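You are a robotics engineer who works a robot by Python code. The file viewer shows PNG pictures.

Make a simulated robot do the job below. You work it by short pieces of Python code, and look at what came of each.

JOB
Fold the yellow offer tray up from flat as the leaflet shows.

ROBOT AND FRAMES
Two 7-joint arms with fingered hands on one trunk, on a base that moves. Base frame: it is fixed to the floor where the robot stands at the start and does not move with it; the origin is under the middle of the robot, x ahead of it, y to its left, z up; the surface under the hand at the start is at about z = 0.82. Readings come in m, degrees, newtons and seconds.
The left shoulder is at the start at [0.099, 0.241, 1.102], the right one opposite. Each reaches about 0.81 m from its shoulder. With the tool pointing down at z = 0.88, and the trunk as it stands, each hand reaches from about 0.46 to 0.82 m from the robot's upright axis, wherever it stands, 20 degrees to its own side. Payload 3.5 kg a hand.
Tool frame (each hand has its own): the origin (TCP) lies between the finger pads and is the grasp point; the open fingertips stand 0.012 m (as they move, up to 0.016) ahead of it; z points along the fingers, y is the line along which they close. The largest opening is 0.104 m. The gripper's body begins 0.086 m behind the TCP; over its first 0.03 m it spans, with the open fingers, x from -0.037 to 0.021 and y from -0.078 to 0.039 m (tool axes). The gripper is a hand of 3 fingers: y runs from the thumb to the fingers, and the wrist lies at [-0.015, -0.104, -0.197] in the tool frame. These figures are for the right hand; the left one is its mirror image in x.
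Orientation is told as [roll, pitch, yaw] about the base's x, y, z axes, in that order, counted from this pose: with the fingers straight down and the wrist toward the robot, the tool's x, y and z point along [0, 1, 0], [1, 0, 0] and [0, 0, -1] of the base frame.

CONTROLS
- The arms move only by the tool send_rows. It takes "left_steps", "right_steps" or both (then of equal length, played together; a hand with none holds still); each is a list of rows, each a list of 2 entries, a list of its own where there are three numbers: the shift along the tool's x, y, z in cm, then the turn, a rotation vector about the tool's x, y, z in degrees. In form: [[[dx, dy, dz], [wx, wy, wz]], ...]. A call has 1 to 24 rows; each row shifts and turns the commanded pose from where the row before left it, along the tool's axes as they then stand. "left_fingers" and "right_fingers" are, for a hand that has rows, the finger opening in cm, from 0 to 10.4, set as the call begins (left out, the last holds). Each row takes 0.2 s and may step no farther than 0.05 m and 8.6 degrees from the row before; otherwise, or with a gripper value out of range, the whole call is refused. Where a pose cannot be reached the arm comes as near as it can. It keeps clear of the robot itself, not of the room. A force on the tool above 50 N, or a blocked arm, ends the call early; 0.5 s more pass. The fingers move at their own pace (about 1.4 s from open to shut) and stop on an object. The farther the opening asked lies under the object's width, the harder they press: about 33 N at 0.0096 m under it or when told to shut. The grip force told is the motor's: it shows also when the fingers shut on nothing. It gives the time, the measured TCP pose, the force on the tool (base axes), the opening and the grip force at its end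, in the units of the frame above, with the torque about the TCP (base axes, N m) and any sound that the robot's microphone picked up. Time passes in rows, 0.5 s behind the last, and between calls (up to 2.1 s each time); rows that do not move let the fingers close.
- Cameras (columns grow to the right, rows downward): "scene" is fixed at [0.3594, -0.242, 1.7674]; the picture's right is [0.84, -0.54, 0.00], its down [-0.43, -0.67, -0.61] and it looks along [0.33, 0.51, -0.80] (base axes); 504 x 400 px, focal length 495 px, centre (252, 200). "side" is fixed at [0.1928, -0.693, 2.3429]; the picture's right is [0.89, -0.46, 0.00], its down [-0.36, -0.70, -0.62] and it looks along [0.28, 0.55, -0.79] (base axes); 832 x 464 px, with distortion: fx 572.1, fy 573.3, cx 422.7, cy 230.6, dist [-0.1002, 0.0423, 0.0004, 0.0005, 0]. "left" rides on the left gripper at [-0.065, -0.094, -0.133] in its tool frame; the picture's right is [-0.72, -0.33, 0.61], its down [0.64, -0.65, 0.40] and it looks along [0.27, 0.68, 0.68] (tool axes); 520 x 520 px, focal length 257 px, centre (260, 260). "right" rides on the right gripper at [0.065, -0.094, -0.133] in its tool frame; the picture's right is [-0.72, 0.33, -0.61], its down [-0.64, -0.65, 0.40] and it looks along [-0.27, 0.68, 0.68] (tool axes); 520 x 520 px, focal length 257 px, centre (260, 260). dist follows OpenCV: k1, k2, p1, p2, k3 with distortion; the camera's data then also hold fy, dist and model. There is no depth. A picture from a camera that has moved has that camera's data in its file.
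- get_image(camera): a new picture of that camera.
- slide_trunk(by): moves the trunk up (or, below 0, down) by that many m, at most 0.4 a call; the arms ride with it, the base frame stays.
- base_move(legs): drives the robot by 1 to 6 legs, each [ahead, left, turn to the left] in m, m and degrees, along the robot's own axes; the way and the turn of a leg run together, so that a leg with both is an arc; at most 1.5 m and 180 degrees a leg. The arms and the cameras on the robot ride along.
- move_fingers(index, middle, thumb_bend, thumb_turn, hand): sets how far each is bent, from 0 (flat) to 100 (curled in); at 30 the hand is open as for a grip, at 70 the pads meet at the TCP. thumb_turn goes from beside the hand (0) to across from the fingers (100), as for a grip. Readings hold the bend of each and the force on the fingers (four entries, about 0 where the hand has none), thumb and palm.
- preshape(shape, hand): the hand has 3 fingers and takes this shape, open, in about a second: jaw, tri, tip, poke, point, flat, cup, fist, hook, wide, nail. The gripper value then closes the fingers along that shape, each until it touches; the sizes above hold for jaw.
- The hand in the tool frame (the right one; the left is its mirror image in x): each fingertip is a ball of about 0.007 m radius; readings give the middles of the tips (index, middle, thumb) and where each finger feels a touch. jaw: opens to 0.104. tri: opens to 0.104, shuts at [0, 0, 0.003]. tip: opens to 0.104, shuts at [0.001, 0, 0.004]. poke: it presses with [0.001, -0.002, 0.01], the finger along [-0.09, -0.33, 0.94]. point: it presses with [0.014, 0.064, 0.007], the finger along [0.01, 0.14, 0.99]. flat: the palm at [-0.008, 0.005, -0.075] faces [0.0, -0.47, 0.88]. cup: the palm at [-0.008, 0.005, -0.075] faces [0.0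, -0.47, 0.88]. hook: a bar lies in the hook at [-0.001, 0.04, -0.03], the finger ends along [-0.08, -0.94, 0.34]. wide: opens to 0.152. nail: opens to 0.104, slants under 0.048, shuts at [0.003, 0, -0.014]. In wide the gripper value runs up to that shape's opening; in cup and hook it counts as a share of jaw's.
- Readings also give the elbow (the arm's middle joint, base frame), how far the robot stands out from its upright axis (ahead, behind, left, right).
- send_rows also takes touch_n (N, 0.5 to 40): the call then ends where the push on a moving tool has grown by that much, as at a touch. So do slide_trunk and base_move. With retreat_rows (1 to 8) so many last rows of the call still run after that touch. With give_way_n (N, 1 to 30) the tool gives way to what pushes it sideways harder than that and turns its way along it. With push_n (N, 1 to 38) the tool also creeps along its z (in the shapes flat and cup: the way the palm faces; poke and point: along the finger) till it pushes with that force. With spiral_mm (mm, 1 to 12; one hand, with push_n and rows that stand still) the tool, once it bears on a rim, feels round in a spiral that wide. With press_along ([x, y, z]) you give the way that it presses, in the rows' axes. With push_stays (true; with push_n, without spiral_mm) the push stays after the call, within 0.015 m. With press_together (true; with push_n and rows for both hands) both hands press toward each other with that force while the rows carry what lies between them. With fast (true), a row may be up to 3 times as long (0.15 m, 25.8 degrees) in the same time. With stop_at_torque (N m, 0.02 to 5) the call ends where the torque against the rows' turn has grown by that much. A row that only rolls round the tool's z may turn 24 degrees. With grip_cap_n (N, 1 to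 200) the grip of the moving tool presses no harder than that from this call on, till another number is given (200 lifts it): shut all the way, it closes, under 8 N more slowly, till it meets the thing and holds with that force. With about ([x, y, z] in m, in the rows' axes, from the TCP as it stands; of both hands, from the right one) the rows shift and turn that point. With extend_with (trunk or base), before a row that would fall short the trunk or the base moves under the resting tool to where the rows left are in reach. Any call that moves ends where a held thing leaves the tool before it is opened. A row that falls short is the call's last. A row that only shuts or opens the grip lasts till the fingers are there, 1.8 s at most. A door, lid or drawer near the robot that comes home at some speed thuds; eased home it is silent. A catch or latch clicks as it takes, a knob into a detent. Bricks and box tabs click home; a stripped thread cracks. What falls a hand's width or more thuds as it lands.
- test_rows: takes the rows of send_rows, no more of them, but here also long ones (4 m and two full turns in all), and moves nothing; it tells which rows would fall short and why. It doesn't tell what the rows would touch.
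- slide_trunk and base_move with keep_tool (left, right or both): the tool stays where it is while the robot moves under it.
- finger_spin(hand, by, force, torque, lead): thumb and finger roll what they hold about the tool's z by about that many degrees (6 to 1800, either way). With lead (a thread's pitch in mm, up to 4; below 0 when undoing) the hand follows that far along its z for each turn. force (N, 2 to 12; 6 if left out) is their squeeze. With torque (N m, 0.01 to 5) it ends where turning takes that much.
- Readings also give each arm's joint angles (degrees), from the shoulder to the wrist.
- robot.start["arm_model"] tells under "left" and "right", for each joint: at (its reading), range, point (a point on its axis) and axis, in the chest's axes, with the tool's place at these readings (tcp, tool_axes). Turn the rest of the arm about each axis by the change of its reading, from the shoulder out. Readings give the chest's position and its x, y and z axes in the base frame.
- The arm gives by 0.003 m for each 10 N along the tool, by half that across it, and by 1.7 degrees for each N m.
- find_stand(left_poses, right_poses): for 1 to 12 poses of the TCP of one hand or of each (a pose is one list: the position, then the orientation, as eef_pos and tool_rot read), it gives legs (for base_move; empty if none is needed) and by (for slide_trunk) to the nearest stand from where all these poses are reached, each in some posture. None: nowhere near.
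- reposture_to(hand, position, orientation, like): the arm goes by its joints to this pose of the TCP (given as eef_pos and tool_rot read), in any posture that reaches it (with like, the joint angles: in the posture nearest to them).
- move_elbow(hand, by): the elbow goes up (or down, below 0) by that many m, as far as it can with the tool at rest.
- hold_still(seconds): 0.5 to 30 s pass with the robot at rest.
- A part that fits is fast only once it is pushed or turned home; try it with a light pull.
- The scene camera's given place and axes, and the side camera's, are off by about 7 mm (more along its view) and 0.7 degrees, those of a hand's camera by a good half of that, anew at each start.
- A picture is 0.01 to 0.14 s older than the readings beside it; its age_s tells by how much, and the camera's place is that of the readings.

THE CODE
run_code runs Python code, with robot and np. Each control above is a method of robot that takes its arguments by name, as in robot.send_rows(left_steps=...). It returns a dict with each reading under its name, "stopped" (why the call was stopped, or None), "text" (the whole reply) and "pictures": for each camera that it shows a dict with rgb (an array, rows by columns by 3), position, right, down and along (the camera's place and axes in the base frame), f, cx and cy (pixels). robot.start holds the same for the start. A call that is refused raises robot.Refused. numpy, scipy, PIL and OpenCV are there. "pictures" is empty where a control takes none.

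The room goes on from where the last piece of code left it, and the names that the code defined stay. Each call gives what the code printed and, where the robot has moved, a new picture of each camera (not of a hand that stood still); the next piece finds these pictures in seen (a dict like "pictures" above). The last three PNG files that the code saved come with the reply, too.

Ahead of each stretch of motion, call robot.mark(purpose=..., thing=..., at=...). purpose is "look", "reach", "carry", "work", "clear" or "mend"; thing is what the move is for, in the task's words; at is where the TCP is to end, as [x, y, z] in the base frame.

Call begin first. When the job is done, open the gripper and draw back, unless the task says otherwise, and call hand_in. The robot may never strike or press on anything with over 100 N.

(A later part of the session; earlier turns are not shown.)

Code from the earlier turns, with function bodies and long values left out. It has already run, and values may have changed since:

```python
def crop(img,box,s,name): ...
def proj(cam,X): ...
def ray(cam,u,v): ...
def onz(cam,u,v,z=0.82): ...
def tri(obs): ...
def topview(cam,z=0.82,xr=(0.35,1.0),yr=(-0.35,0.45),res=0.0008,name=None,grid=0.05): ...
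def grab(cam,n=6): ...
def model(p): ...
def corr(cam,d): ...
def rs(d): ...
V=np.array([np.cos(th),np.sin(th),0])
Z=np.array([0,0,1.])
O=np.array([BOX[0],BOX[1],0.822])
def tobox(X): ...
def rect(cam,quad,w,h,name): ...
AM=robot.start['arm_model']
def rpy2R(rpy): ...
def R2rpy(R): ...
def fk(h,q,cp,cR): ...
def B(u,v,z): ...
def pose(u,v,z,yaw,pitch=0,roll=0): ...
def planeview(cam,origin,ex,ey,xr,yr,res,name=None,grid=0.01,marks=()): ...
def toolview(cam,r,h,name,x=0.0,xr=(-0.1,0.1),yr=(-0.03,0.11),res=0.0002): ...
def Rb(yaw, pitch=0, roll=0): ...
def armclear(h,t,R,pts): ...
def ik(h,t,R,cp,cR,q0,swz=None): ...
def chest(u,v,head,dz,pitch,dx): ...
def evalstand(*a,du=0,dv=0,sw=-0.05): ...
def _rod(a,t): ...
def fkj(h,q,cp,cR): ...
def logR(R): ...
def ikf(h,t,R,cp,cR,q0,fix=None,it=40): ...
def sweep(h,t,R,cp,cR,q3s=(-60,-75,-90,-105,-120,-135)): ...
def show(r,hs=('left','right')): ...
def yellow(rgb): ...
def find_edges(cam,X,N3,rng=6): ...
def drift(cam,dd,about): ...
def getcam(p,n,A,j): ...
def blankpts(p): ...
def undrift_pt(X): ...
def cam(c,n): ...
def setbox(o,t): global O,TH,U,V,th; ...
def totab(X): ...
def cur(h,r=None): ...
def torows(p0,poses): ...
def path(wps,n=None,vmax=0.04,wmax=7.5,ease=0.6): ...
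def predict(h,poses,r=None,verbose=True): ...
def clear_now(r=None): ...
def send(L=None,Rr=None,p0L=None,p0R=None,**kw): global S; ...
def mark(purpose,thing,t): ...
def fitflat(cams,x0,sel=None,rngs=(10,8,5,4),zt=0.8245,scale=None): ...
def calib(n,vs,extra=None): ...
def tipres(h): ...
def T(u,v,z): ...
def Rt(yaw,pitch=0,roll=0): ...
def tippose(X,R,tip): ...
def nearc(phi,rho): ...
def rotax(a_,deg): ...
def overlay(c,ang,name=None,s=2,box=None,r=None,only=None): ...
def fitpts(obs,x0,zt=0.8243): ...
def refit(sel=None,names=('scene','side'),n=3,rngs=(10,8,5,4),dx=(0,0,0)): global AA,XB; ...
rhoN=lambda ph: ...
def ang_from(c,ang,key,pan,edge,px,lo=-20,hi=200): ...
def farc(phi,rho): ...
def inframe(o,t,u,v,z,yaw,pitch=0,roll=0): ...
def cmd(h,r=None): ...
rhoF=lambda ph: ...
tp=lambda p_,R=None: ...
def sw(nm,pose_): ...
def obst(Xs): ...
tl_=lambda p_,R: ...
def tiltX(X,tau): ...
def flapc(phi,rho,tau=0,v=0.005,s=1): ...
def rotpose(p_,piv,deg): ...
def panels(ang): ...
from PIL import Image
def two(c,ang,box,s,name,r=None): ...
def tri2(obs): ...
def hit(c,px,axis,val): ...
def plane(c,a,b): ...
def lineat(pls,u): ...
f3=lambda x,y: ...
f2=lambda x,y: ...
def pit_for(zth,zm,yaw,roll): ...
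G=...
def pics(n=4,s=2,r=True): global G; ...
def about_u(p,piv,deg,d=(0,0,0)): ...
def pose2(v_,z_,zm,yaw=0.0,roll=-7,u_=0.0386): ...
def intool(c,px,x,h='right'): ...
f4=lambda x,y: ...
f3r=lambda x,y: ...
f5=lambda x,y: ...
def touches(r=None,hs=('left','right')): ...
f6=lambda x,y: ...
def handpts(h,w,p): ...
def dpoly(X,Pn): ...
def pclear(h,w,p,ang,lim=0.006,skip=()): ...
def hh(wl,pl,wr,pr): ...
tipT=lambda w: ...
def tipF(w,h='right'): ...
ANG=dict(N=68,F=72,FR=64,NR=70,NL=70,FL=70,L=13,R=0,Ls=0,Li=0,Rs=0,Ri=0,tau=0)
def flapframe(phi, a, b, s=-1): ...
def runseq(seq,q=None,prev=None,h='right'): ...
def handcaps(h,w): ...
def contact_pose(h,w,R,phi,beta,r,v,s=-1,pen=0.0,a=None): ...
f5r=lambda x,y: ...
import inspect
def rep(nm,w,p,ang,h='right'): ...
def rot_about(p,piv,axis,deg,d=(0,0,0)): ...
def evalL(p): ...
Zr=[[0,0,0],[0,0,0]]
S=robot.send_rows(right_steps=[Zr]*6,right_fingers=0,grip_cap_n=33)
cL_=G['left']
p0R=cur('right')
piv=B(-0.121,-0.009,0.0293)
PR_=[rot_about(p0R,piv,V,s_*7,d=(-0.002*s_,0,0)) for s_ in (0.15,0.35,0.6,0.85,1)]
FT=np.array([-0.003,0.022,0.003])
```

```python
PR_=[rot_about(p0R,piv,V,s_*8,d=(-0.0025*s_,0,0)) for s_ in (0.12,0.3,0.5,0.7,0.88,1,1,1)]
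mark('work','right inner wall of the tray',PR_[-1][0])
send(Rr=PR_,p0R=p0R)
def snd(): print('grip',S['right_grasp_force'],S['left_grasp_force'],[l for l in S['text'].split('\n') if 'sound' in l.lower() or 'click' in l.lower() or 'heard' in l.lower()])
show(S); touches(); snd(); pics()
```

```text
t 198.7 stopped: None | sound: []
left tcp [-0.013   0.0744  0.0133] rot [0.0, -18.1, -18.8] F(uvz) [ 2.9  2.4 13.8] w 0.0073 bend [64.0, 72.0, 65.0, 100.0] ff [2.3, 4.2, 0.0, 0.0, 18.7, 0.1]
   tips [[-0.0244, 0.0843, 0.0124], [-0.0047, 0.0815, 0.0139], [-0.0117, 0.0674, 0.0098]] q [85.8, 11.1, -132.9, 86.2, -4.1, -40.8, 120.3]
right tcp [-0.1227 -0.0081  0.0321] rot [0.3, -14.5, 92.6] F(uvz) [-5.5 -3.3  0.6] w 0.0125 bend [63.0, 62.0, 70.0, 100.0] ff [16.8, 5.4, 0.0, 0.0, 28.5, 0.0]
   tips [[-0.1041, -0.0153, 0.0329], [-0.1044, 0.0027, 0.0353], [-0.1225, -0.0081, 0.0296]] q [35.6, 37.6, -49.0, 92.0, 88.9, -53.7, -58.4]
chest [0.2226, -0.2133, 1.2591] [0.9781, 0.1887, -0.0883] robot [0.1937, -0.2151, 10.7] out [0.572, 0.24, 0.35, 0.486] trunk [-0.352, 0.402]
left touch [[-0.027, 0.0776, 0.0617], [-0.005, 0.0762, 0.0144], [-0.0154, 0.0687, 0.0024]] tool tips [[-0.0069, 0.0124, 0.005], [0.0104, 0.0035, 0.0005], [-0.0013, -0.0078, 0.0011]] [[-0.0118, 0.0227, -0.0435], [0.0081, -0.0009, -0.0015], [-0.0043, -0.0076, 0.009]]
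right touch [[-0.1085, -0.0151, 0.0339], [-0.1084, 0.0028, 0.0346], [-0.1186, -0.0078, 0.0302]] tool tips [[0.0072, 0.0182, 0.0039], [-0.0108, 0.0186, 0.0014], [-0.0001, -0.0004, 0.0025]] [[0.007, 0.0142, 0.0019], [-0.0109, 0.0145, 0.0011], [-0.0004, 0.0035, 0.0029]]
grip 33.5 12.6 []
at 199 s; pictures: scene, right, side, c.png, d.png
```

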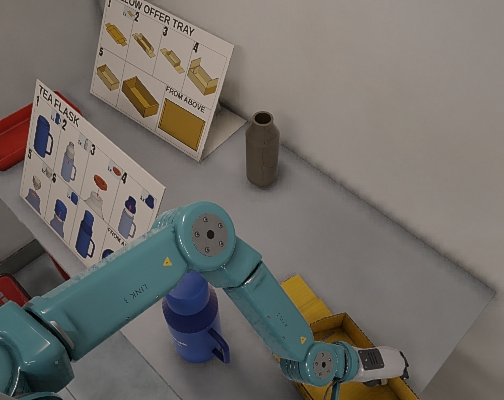

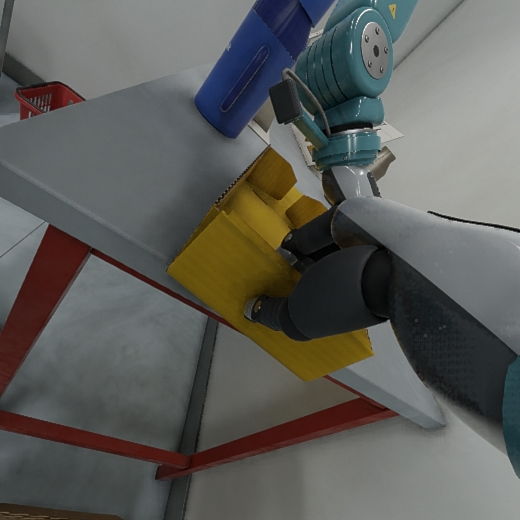

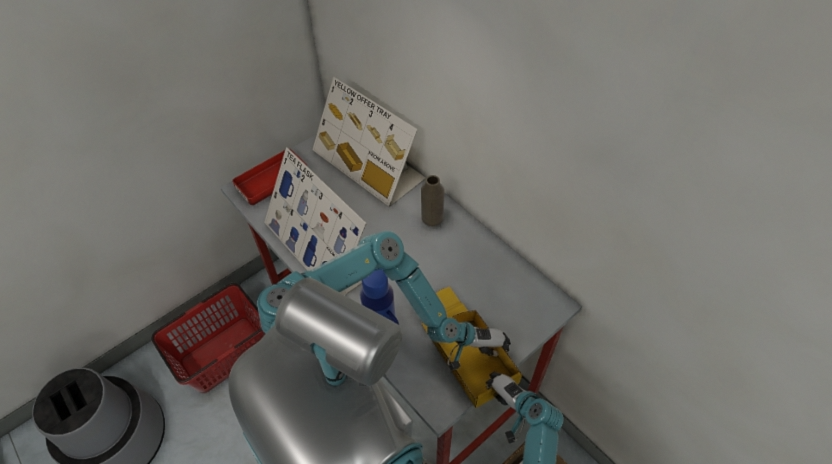

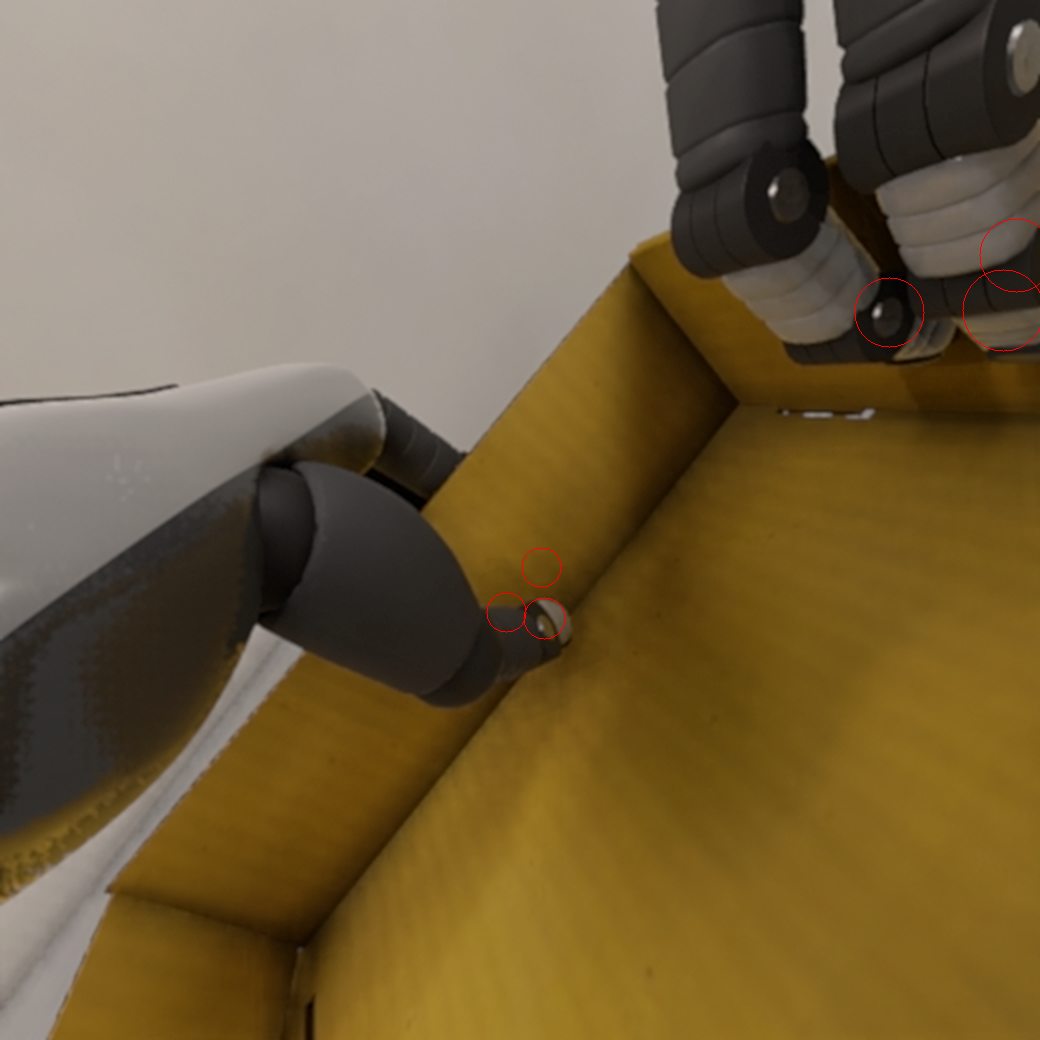

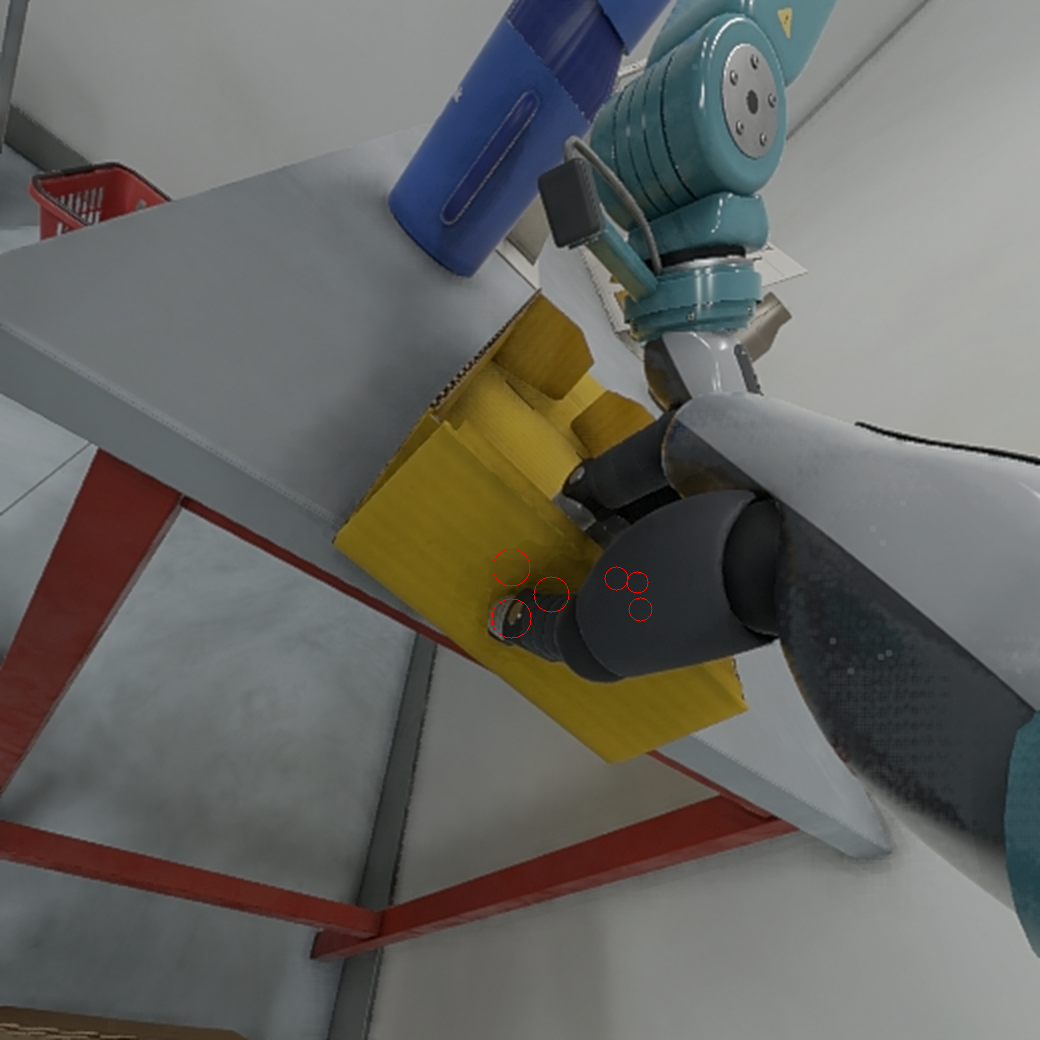

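```python
im=Image.fromarray(G['left']['rgb']).crop((350,170,470,230)).resize((1200,600),Image.BICUBIC); im.save('c.png')
im=Image.fromarray(G['right']['rgb']).crop((160,160,300,300)).resize((980,980),Image.BICUBIC); im.save('d.png')
print(S['text'][:400])
```

```text
t: 198.7
left_eef_pos: [0.7133, -0.1222, 0.8353]
left_tool_rot: [0.0, -18.1, -18.8]
left_contact_force: [2.3, 3.0, 13.8]
left_mean force: [1.48, 2.36, 13.97]
left_wrist_torque: [-0.08, 0.25, 0.03]
left_gripper_width: 0.0073
left_grasp_force: 12.6
left_shape: fingers
left_bend: [64.0, 72.0, 65.0, 100.0]
left_finger forces: [2.3, 4.2, 0.0, 0.0, 18.7, 0.1]
left_fingertips: [[-0.0069, 0.0124, 0.005],
at 199 s; pictures: c.png, d.png
```

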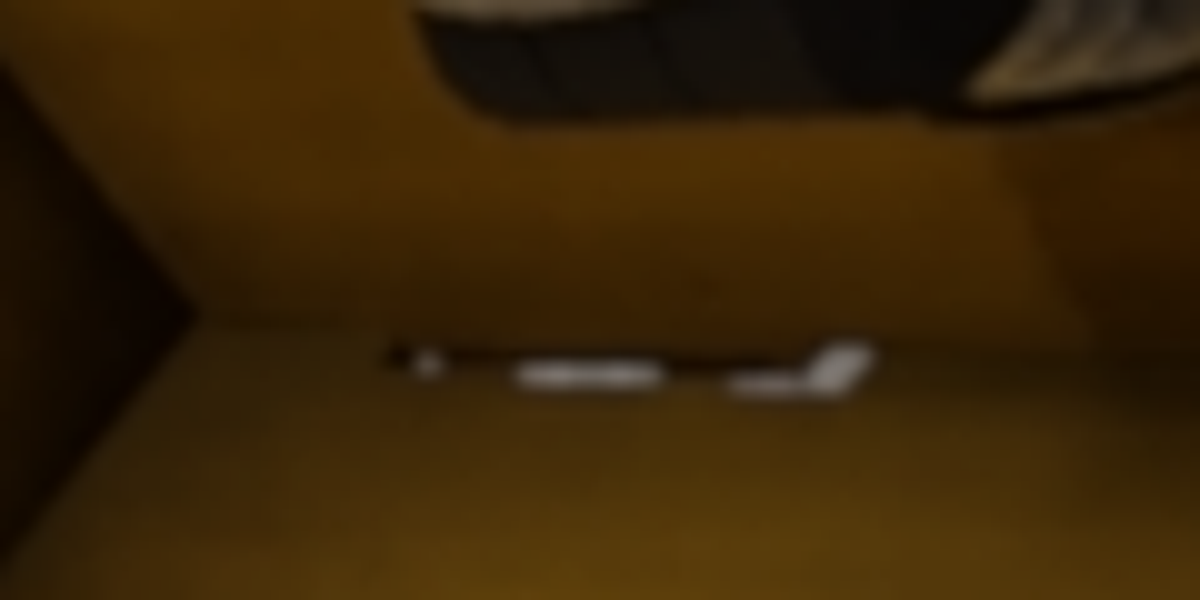

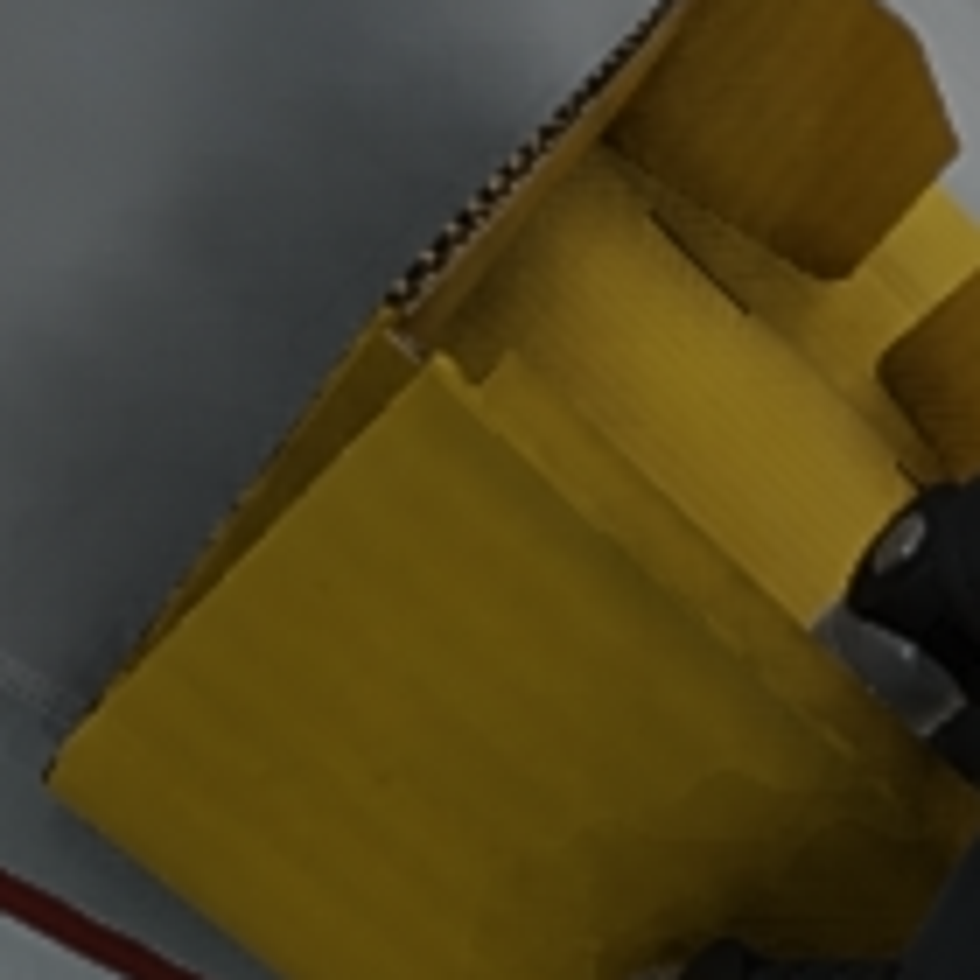

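```python
cR_=G['right']
print(np.round(hit(cR_,(215.4,204.6),0,-0.1165),4),np.round(hit(cR_,(222.3,210.6),0,-0.119),4))
p0R=cur('right'); piv=B(-0.1186,-0.008,0.030)
PR_=[rot_about(p0R,piv,V,-s_*15,d=(-0.002*s_,-0.001*s_,-0.002*s_)) for s_ in (0.12,0.3,0.5,0.7,0.88,1,1)]
mark('work','right inner wall of the tray',PR_[-1][0])
send(Rr=PR_,p0R=p0R)
show(S); touches(); snd(); pics()
```

```text
[-0.1165 -0.0735  0.065 ] [-0.119  -0.0686  0.0665]
t 200.4 stopped: None | sound: []
left tcp [-0.0131  0.0743  0.0132] rot [0.0, -18.2, -18.9] F(uvz) [ 2.8  1.5 14.2] w 0.0068 bend [65.0, 72.0, 65.0, 100.0] ff [1.7, 4.2, 0.0, 0.0, 18.0, 0.1]
   tips [[-0.0245, 0.0842, 0.0123], [-0.0045, 0.0825, 0.0145], [-0.0117, 0.0673, 0.0097]] q [86.0, 11.2, -132.8, 86.4, -4.1, -40.9, 120.3]
right tcp [-0.1209 -0.0108  0.0315] rot [0.4, -0.1, 92.6] F(uvz) [-3.  -3.5  0.9] w 0.0134 bend [64.0, 64.0, 70.0, 100.0] ff [18.3, 6.5, 0.0, 0.1, 27.2, 0.0]
   tips [[-0.1039, -0.0143, 0.0295], [-0.103, 0.0004, 0.0303], [-0.1212, -0.0097, 0.0293]] q [44.5, 35.6, -57.8, 95.4, 73.9, -61.0, -39.7]
chest [0.2235, -0.2125, 1.258] [0.978, 0.1887, -0.0889] robot [0.1937, -0.2151, 10.7] out [0.572, 0.24, 0.35, 0.473] trunk [-0.352, 0.402]
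left touch [[-0.0271, 0.0771, 0.0624], [-0.0038, 0.0767, 0.0134], [-0.0136, 0.0689, 0.0033]] tool tips [[-0.0069, 0.0124, 0.005], [0.011, 0.0046, 0.0001], [-0.0013, -0.0078, 0.0011]] [[-0.0119, 0.0227, -0.0443], [0.0096, -0.0011, -0.0006], [-0.0024, -0.0077, 0.0079]]
right touch [[-0.1078, -0.0152, 0.0293], [-0.108, 0.0005, 0.0306], [-0.1187, -0.0094, 0.0302]] tool tips [[0.0036, 0.017, 0.0021], [-0.0111, 0.0179, 0.0012], [-0.0011, -0.0003, 0.0022]] [[0.0045, 0.0131, 0.0023], [-0.0112, 0.0129, 0.0008], [-0.0014, 0.0022, 0.0013]]
grip 33.1 11.6 []
at 200 s; pictures: scene, right, side, c.png, d.png
```

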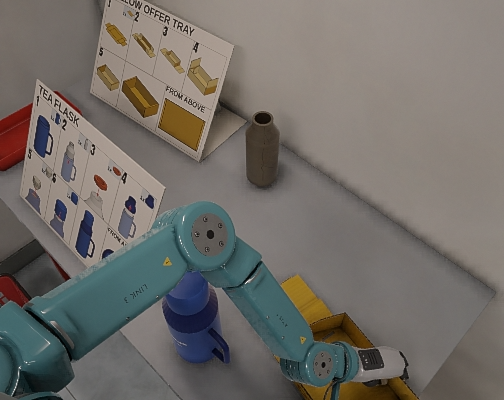

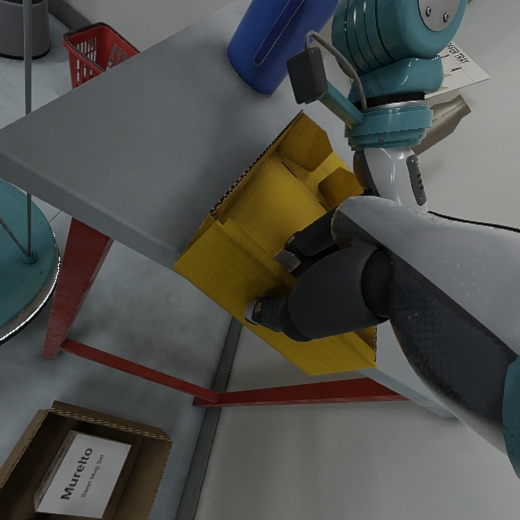

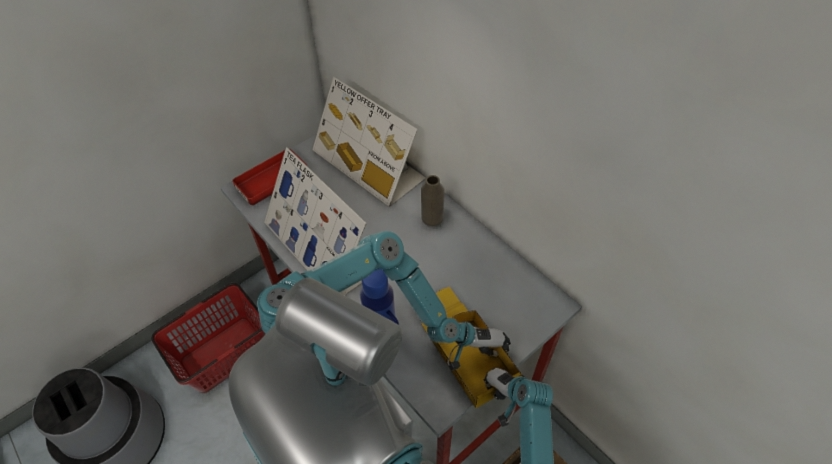

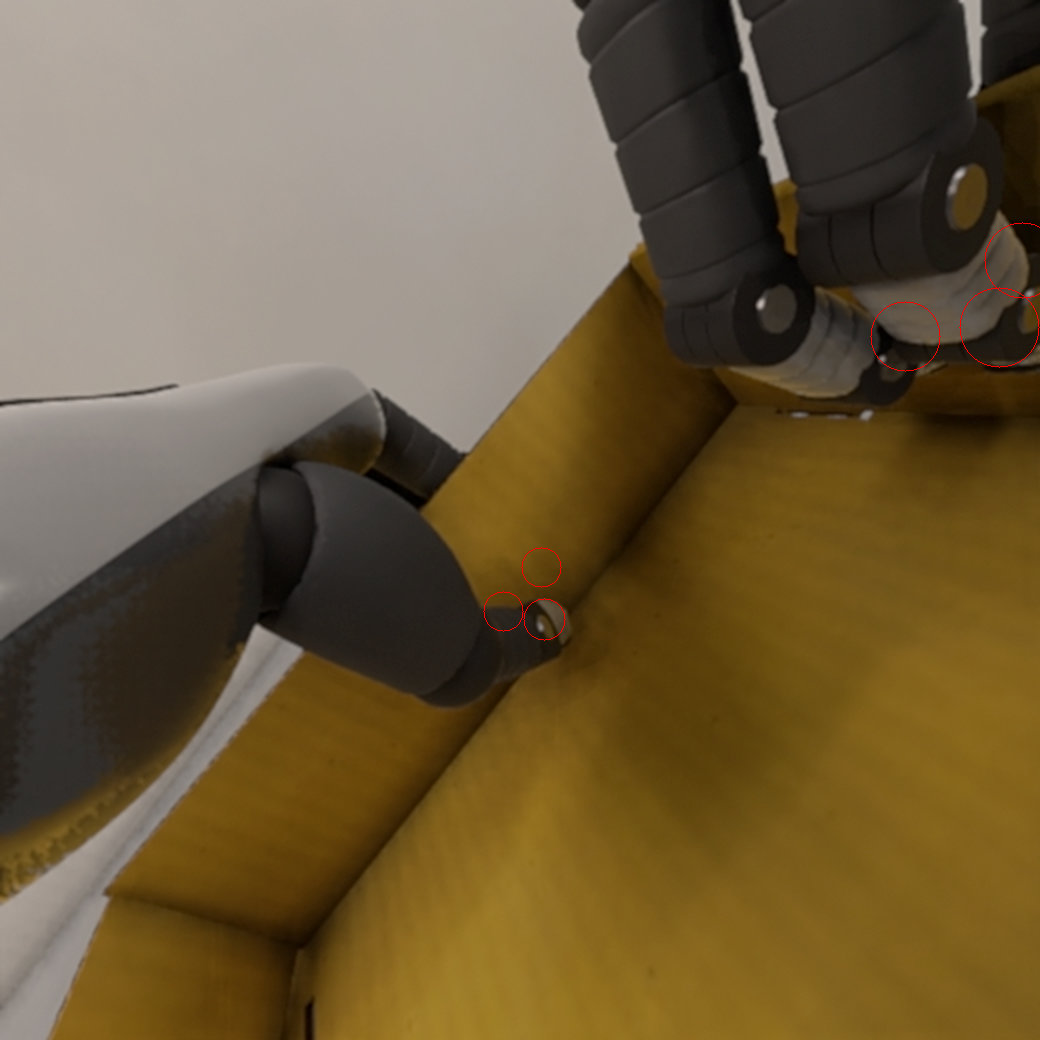

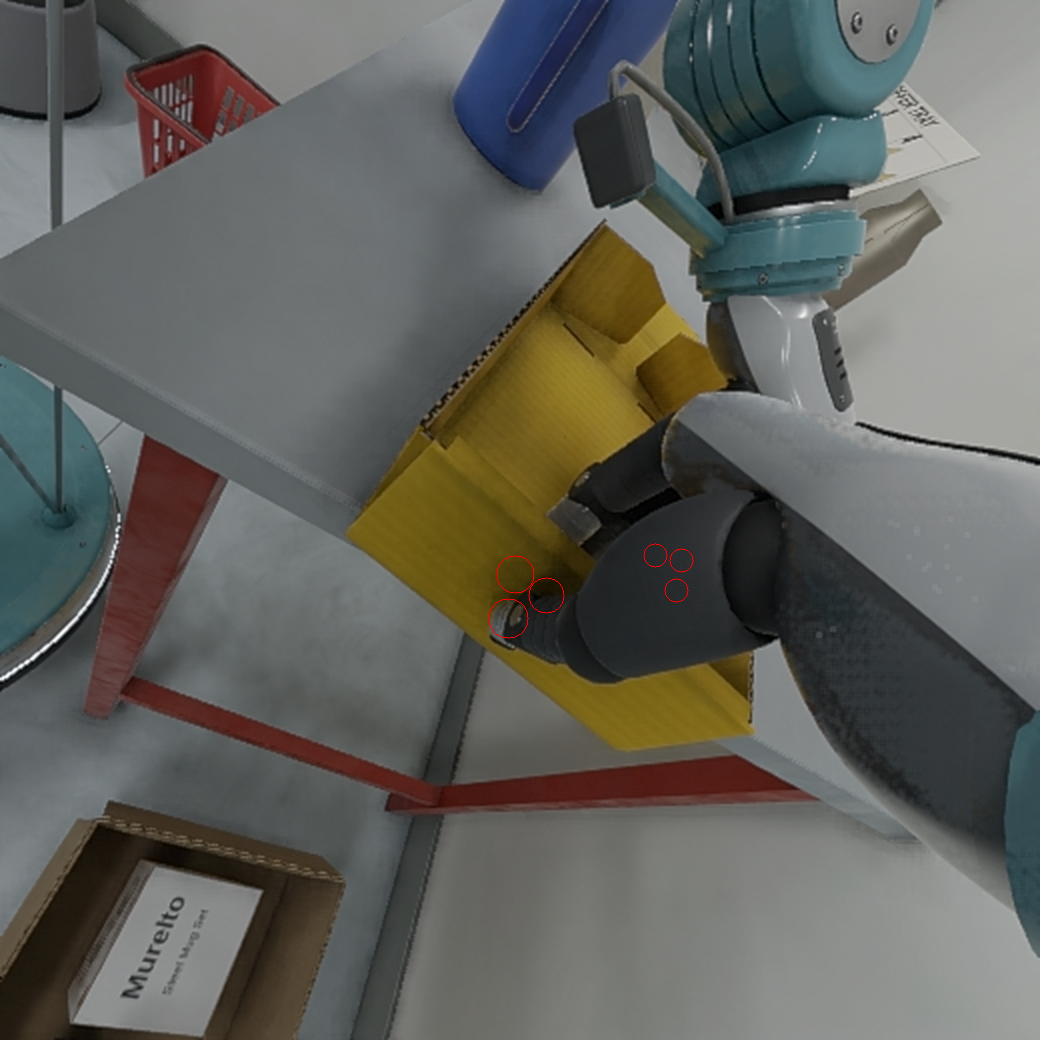

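```python
print([k for k in S if 'oun' in k])
p0R=cur('right'); piv=B(-0.1186,-0.009,0.030)
PR_=[rot_about(p0R,piv,V,-s_*12,d=(-0.001*s_,-0.001*s_,-0.002*s_)) for s_ in (0.1,0.25,0.45,0.65,0.85,1,1,1)]
print(hh(0.007,cur('left'),0.012,PR_[-1]))
mark('work','right inner wall of the tray',PR_[-1][0])
send(Rr=PR_,p0R=p0R,right_fingers=0,grip_cap_n=12)
show(S); touches(); snd(); pics()
Image.fromarray(G['left']['rgb']).crop((350,170,470,230)).resize((1200,600),Image.BICUBIC).save('c.png')
```

```text
[]
(0.042, 'cam', 'body')
t 202.1 stopped: None | sound: []
left tcp [-0.0131  0.0742  0.0132] rot [0.0, -18.2, -18.9] F(uvz) [ 1.4  1.9 14.4] w 0.0068 bend [65.0, 72.0, 65.0, 100.0] ff [1.6, 4.2, 0.0, 0.1, 18.3, 0.0]
   tips [[-0.0245, 0.0841, 0.0123], [-0.0045, 0.0824, 0.0145], [-0.0117, 0.0672, 0.0097]] q [86.0, 11.2, -132.8, 86.4, -4.1, -40.9, 120.3]
right tcp [-0.1206 -0.0088  0.0334] rot [-0.1, 11.6, 92.6] F(uvz) [ 1.  -1.5  3.7] w 0.0128 bend [63.0, 64.0, 70.0, 100.0] ff [7.0, 1.6, 0.0, 0.0, 7.9, 0.0]
   tips [[-0.1038, -0.0155, 0.027], [-0.1033, 0.0023, 0.0286], [-0.1231, -0.0079, 0.0307]] q [50.2, 31.0, -63.0, 94.9, 65.1, -70.5, -29.9]
chest [0.2234, -0.2123, 1.258] [0.978, 0.1887, -0.0889] robot [0.1937, -0.2151, 10.7] out [0.572, 0.24, 0.351, 0.448] trunk [-0.352, 0.402]
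left touch [[-0.0273, 0.0754, 0.0621], [-0.0041, 0.076, 0.0141], [-0.0136, 0.0687, 0.0035]] tool tips [[-0.0069, 0.0124, 0.005], [0.011, 0.0046, 0.0001], [-0.0013, -0.0078, 0.0011]] [[-0.0127, 0.0213, -0.0445], [0.0091, -0.0013, -0.0014], [-0.0025, -0.0077, 0.0077]]
right touch [[-0.1082, -0.0153, 0.0275], [-0.1087, 0.0029, 0.0291], [-0.1178, -0.0081, 0.0324]] tool tips [[0.0067, 0.0177, 0.0029], [-0.0111, 0.0179, 0.0012], [-0.0009, -0.0019, 0.0031]] [[0.0065, 0.0133, 0.0033], [-0.0117, 0.0125, 0.0018], [-0.0007, 0.0029, 0.0004]]
grip 11.9 11.7 ['heard: click, click']
at 202 s; pictures: scene, right, side, d.png, c.png
```

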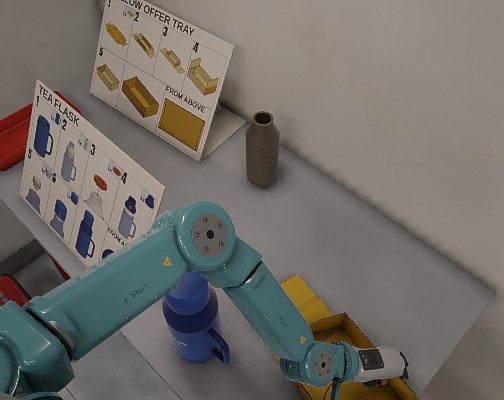

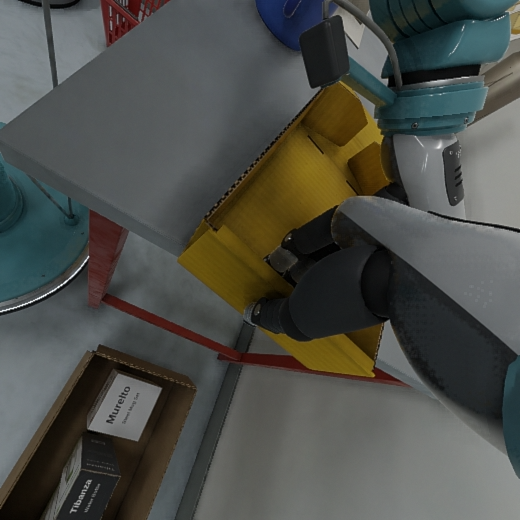

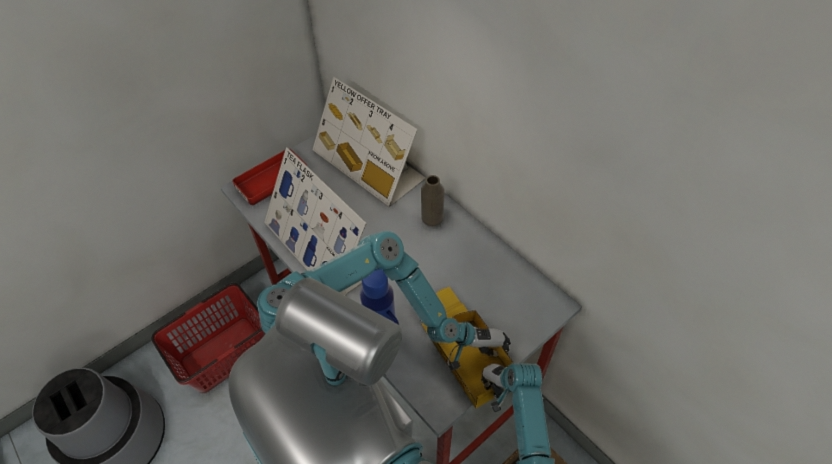

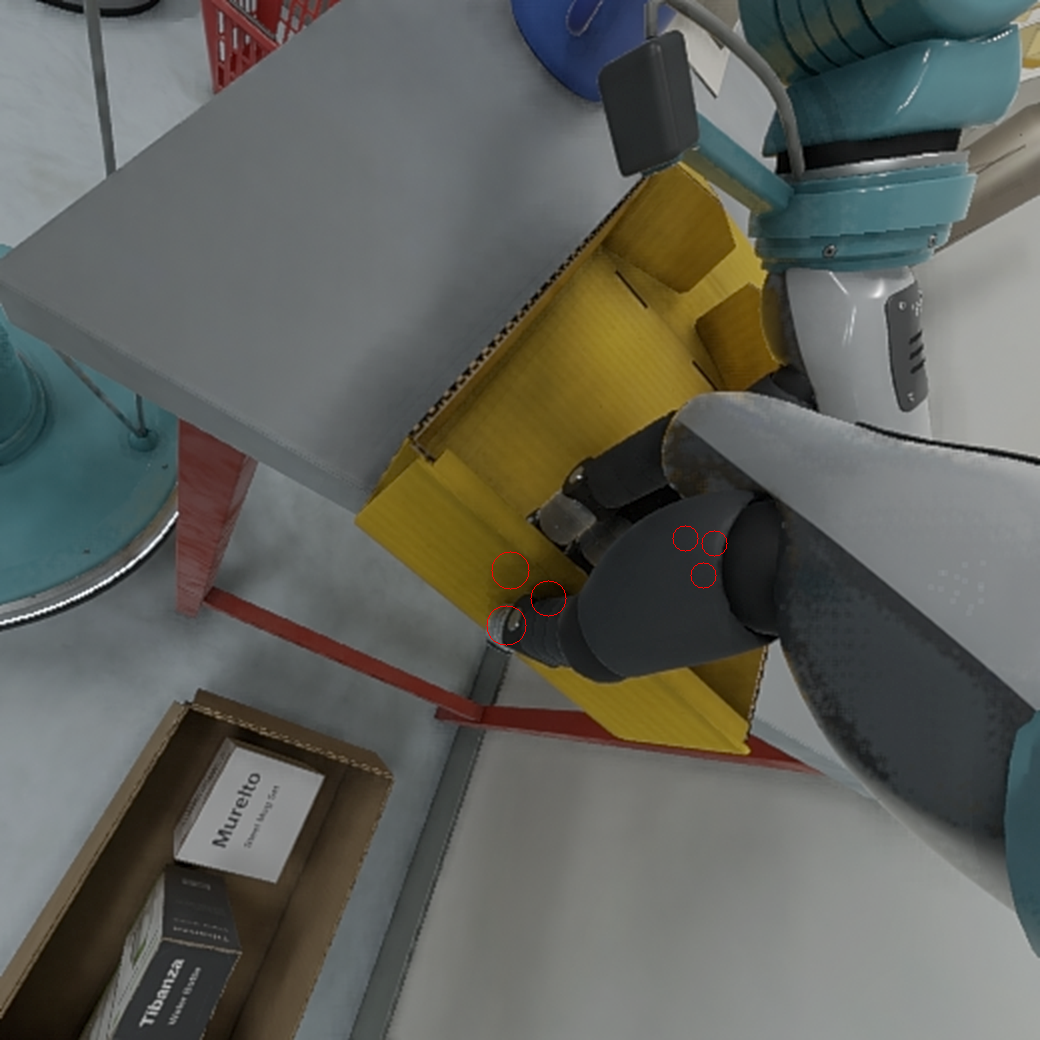

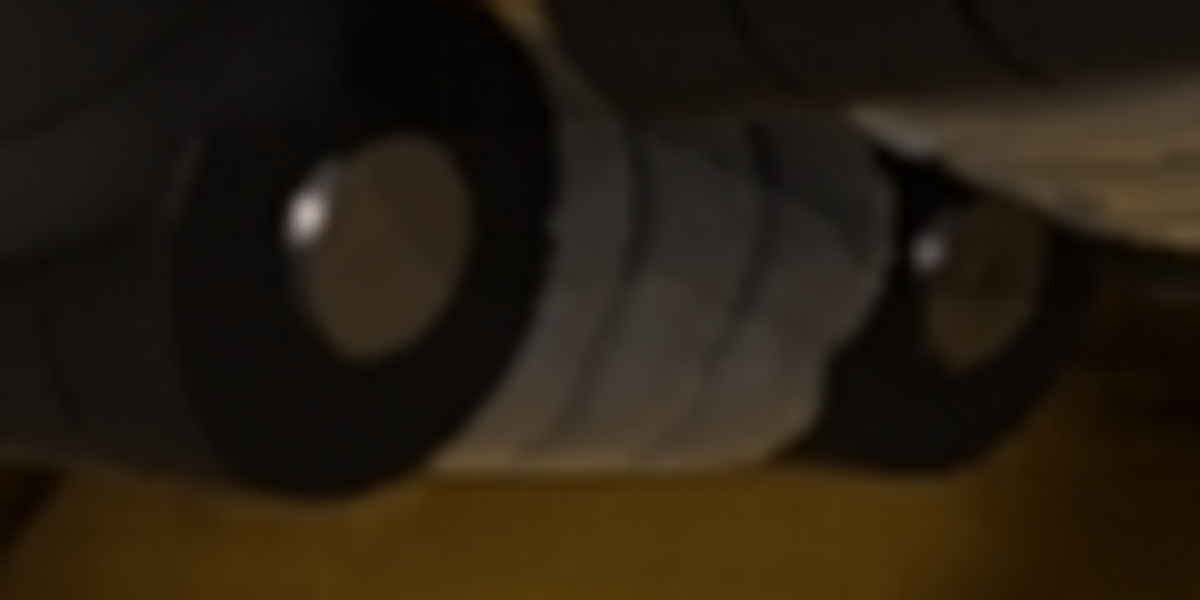

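```python
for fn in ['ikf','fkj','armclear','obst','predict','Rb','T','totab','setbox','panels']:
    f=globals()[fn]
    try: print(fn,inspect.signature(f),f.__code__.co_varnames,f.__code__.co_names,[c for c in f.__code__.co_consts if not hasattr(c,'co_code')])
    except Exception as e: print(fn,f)
print(AM['left']['range'],AM['right']['range'])
print(totab(B(0.248,-0.069,0)),totab(B(0.248,0.069,0)),totab(O))
```

```text
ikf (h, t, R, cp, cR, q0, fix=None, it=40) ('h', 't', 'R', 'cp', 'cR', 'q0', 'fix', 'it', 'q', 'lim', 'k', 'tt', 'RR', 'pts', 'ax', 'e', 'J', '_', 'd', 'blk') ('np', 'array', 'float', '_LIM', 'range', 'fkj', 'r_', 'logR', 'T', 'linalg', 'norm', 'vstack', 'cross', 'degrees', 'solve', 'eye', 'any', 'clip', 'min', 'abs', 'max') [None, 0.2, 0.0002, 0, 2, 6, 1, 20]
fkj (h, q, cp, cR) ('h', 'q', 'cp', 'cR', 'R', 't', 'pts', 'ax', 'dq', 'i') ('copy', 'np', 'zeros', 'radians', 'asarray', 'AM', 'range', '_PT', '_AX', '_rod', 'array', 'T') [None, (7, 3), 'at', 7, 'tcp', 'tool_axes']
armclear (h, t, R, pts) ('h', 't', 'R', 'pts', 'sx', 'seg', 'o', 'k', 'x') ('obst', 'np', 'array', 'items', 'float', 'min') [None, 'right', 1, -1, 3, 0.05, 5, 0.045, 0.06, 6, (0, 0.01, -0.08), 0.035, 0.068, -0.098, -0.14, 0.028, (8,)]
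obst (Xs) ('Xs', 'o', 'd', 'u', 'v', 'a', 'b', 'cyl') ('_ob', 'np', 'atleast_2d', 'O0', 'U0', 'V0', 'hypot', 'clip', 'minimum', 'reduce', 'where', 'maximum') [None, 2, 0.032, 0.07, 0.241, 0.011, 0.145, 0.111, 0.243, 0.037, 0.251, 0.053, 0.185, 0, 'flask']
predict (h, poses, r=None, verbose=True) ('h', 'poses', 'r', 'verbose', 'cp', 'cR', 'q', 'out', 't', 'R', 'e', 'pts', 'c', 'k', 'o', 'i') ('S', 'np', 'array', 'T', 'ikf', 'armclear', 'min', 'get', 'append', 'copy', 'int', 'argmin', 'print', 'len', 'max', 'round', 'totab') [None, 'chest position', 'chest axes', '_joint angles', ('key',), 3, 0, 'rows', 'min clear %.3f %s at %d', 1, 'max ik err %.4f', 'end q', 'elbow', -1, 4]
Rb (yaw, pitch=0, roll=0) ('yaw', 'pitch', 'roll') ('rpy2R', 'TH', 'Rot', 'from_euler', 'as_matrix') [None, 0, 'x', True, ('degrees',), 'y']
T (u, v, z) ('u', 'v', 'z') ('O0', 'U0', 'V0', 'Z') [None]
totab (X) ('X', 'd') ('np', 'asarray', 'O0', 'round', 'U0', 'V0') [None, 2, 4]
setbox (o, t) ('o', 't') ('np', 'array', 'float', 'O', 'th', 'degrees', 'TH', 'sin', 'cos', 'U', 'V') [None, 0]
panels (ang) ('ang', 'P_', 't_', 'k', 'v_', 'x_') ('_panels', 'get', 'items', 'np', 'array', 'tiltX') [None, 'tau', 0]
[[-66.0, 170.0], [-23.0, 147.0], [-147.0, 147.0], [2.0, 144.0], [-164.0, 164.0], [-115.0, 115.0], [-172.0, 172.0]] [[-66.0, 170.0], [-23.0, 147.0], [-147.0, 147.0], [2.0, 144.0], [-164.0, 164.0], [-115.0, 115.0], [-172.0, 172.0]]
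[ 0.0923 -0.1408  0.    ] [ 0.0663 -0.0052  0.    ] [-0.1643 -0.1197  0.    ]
at 202 s; pictures: none, as the robot has not moved
```

```python
ANG.update(Rs=90,Ri=90,N=87,F=90,L=3)
overlay(G['scene'],ANG,'a.png',4,box=(140,230,400,400),r=S)
overlay(G['side'],ANG,'b.png',5,box=(340,250,560,440),r=S)
```

```text
at 202 s; pictures: a.png, b.png
```

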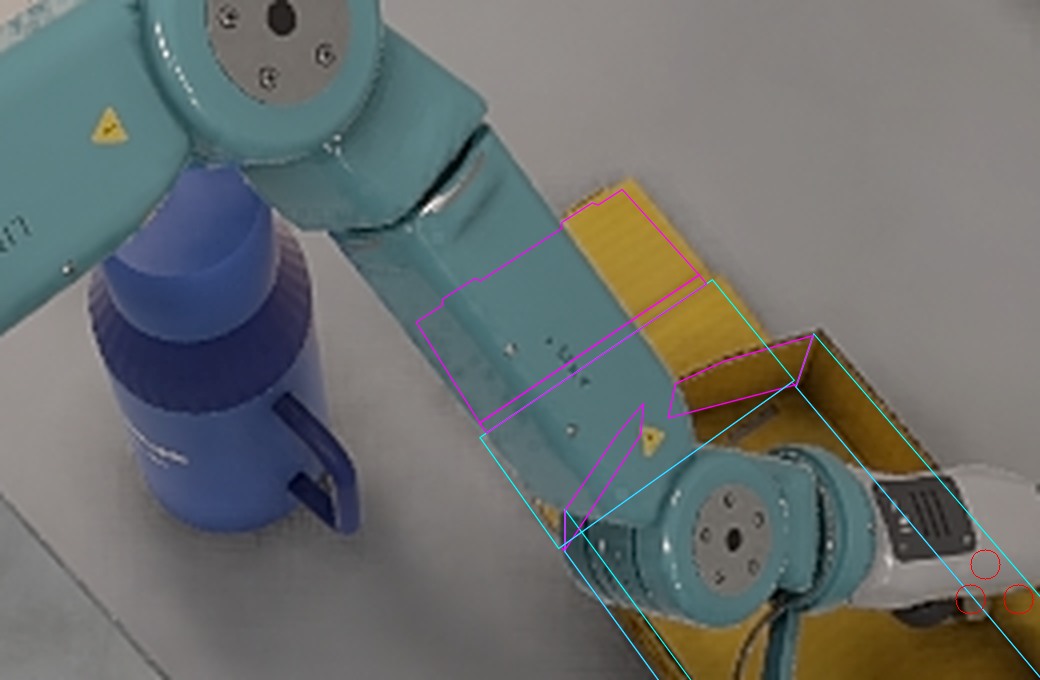

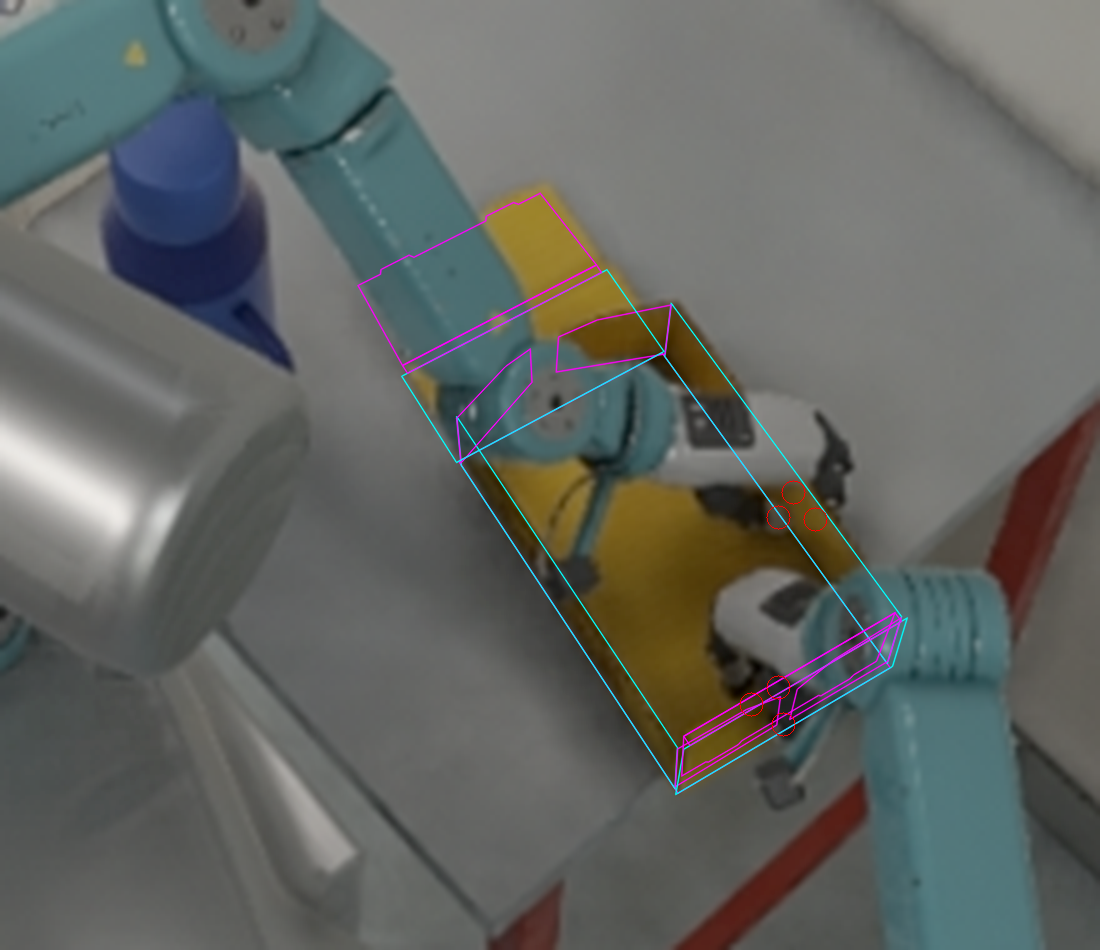

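```python
cp=np.array(S['chest position']); cR=np.array(S['chest axes']).T
qL=np.array(S['left_joint angles'],float)
def simL(wps,q=None,verbose=True,cp_=None,names=None):
    q=qL.copy() if q is None else q.copy(); cp_=cp if cp_ is None else cp_
    out=[]
    for i in range(1,len(wps)):
        m6=999;mc=(9,'');me=0
        for p in path([wps[i-1],wps[i]],vmax=0.015,wmax=3,ease=0):
            r_=ikf('left',p[0],p[1],cp_,cR,q)
            q,e,pts=r_[0],r_[1],r_[2]
            c=armclear('left',p[0],p[1],pts); k=min(c,key=c.get) if c else ''
            if c and c[k]<mc[0]: mc=(round(float(c[k]),3),k)
            m6=min(m6,abs(q[5])); me=max(me,e)
        out.append((q.copy(),m6,mc,me))
        if verbose: print(names[i] if names else i,np.round(q),'min q6 %.0f'%m6,mc,'err %.4f'%me,'elbow',np.round(totab(pts[3]),3))
    return out
pLc=cur('left')
FL_=tipF(0.07,'left')
up=(pLc[0]+0.085*Z,pLc[1])
wp=[pLc,up,(B(0.15,0,0.1),Rb(-10,5,0)),(B(0.155,0,0.03),Rb(-5,0,0)),(B(0.105,0,0.03),Rb(-5,0,0)),(B(0.13,0,0.09),Rb(-10,0,0))]
o=simL(wp)
for ps,pi in [(-25,0),(-45,0),(-65,0),(-90,0),(-25,20),(-45,20),(-65,20),(-90,20),(-45,-15),(-65,-15),(-90,-15)]:
    for nm,X in [('tip',B(0.245,0,0.02)),('top',B(0.125,0,0.105)),('in',B(0.072,0,0.05))]:
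        p=tippose(X,Rb(ps,pi),FL_)
        r_=simL([wp[-1],p],o[-1][0],verbose=False)[-1]
        print((ps,pi),nm,np.round(r_[0]),r_[2],'%.3f'%r_[3])
```

```text
1 [ 100.   14. -133.   99.    7.  -43.  116.] min q6 42 (0.032, 'flask') err 0.0000 elbow [ 0.113 -0.215  0.44 ]
2 [ 114.   34. -147.  118.   17.  -40.  112.] min q6 40 (-0.001, 'flask') err 0.0000 elbow [ 0.22  -0.256  0.495]
3 [ 103.   29. -146.  107.   19.  -39.  115.] min q6 39 (-0.007, 'flask') err 0.0000 elbow [ 0.195 -0.237  0.448]
4 [ 101.   22. -143.  107.   23.  -45.  117.] min q6 41 (0.0, 'flask') err 0.0000 elbow [ 0.158 -0.224  0.443]
5 [ 114.   27. -147.  114.   27.  -37.  110.] min q6 37 (0.022, 'flask') err 0.0000 elbow [ 0.187 -0.242  0.501]
(-25, 0) tip [ 103.   53. -147.  103.   12.  -12.   83.] (-0.049, 'flask') 0.000
(-25, 0) top [ 117.   39. -147.  122.   25.  -29.   92.] (0.003, 'flask') 0.000
(-25, 0) in [ 107.   26. -145.  116.   14.  -36.  108.] (0.013, 'flask') 0.000
(-45, 0) tip [  86.   60. -120.   92.  116.  -20.  -46.] (-0.042, 'flask') 0.000
(-45, 0) top [ 117.   42. -147.  113.   60.  -10.   37.] (0.005, 'flask') 0.000
(-45, 0) in [ 108.   29. -147.  109.   10.  -14.   92.] (0.002, 'flask') 0.000
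(-65, 0) tip [  78.   55. -106.   77.  131.  -41.  -79.] (-0.03, 'flask') 0.000
(-65, 0) top [ 101.   50. -123.  100.  118.  -30.  -45.] (-0.009, 'flask') 0.000
(-65, 0) in [  95.   39. -126.   97.  109.  -20.  -34.] (0.008, 'flask') 0.000
(-90, 0) tip [  76.   42. -102.   53.  135.  -66. -106.] (-0.017, 'flask') 0.000
(-90, 0) top [  91.   43. -109.   81.  130.  -55.  -79.] (0.01, 'flask') 0.000
(-90, 0) in [  83.   35. -107.   79.  125.  -48.  -76.] (0.013, 'flask') 0.000
(-25, 20) tip [  68.   67. -113.  101.  -66.  -15.  139.] (-0.069, 'flask') 0.000
(-25, 20) top [ 100.   52. -141.  124.  -22.  -39.  113.] (-0.067, 'flask') 0.000
(-25, 20) in [  89.   38. -138.  117.  -24.  -49.  119.] (-0.051, 'flask') 0.000
(-45, 20) tip [ 47.  64. -79.  84. -25.  25.  80.] (-0.068, 'flask') 0.000
(-45, 20) top [  91.   61. -124.  112.  -28.   -4.  102.] (-0.057, 'flask') 0.000
(-45, 20) in [  81.   50. -122.  107.  -38.  -14.  111.] (-0.064, 'flask') 0.000
(-65, 20) tip [  68.   53. -104.   61.  -11.   51.   63.] (-0.051, 'flask') 0.000
(-65, 20) top [  89.   56. -119.   95.  -15.   26.   80.] (-0.036, 'flask') 0.000
(-65, 20) in [  74.   49. -108.   92.  -24.   19.   84.] (-0.029, 'flask') 0.000
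(-90, 20) tip [  66.   23. -120.    2.   -3.   97.   49.] (-0.034, 'tea') 0.015
(-90, 20) top [  91.   40. -125.   68.   -8.   59.   65.] (-0.007, 'flask') 0.000
(-90, 20) in [  80.   34. -117.   64.  -13.   53.   66.] (-0.009, 'flask') 0.000
(-45, -15) tip [ 102.   47. -138.   91.  108.  -26.  -24.] (-0.017, 'flask') 0.000
(-45, -15) top [ 120.   32. -145.  107.   98.  -25.   11.] (0.023, 'flask') 0.000
(-45, -15) in [ 113.   19. -147.  102.   81.  -18.   34.] (0.024, 'flask') 0.000
(-65, -15) tip [  94.   48. -126.   81.  119.  -39.  -57.] (-0.009, 'flask') 0.000
(-65, -15) top [ 112.   37. -133.   99.  113.  -36.  -28.] (0.022, 'flask') 0.000
(-65, -15) in [ 105.   26. -136.   95.  107.  -27.  -18.] (0.023, 'flask') 0.000
(-90, -15) tip [  89.   42. -118.   68.  124.  -55.  -88.] (-0.001, 'flask') 0.000
(-90, -15) top [ 104.   35. -122.   87.  121.  -51.  -63.] (0.022, 'flask') 0.000
(-90, -15) in [  97.   27. -123.   83.  117.  -44.  -57.] (0.022, 'flask') 0.000
at 202 s; pictures: none, as the robot has not moved
```

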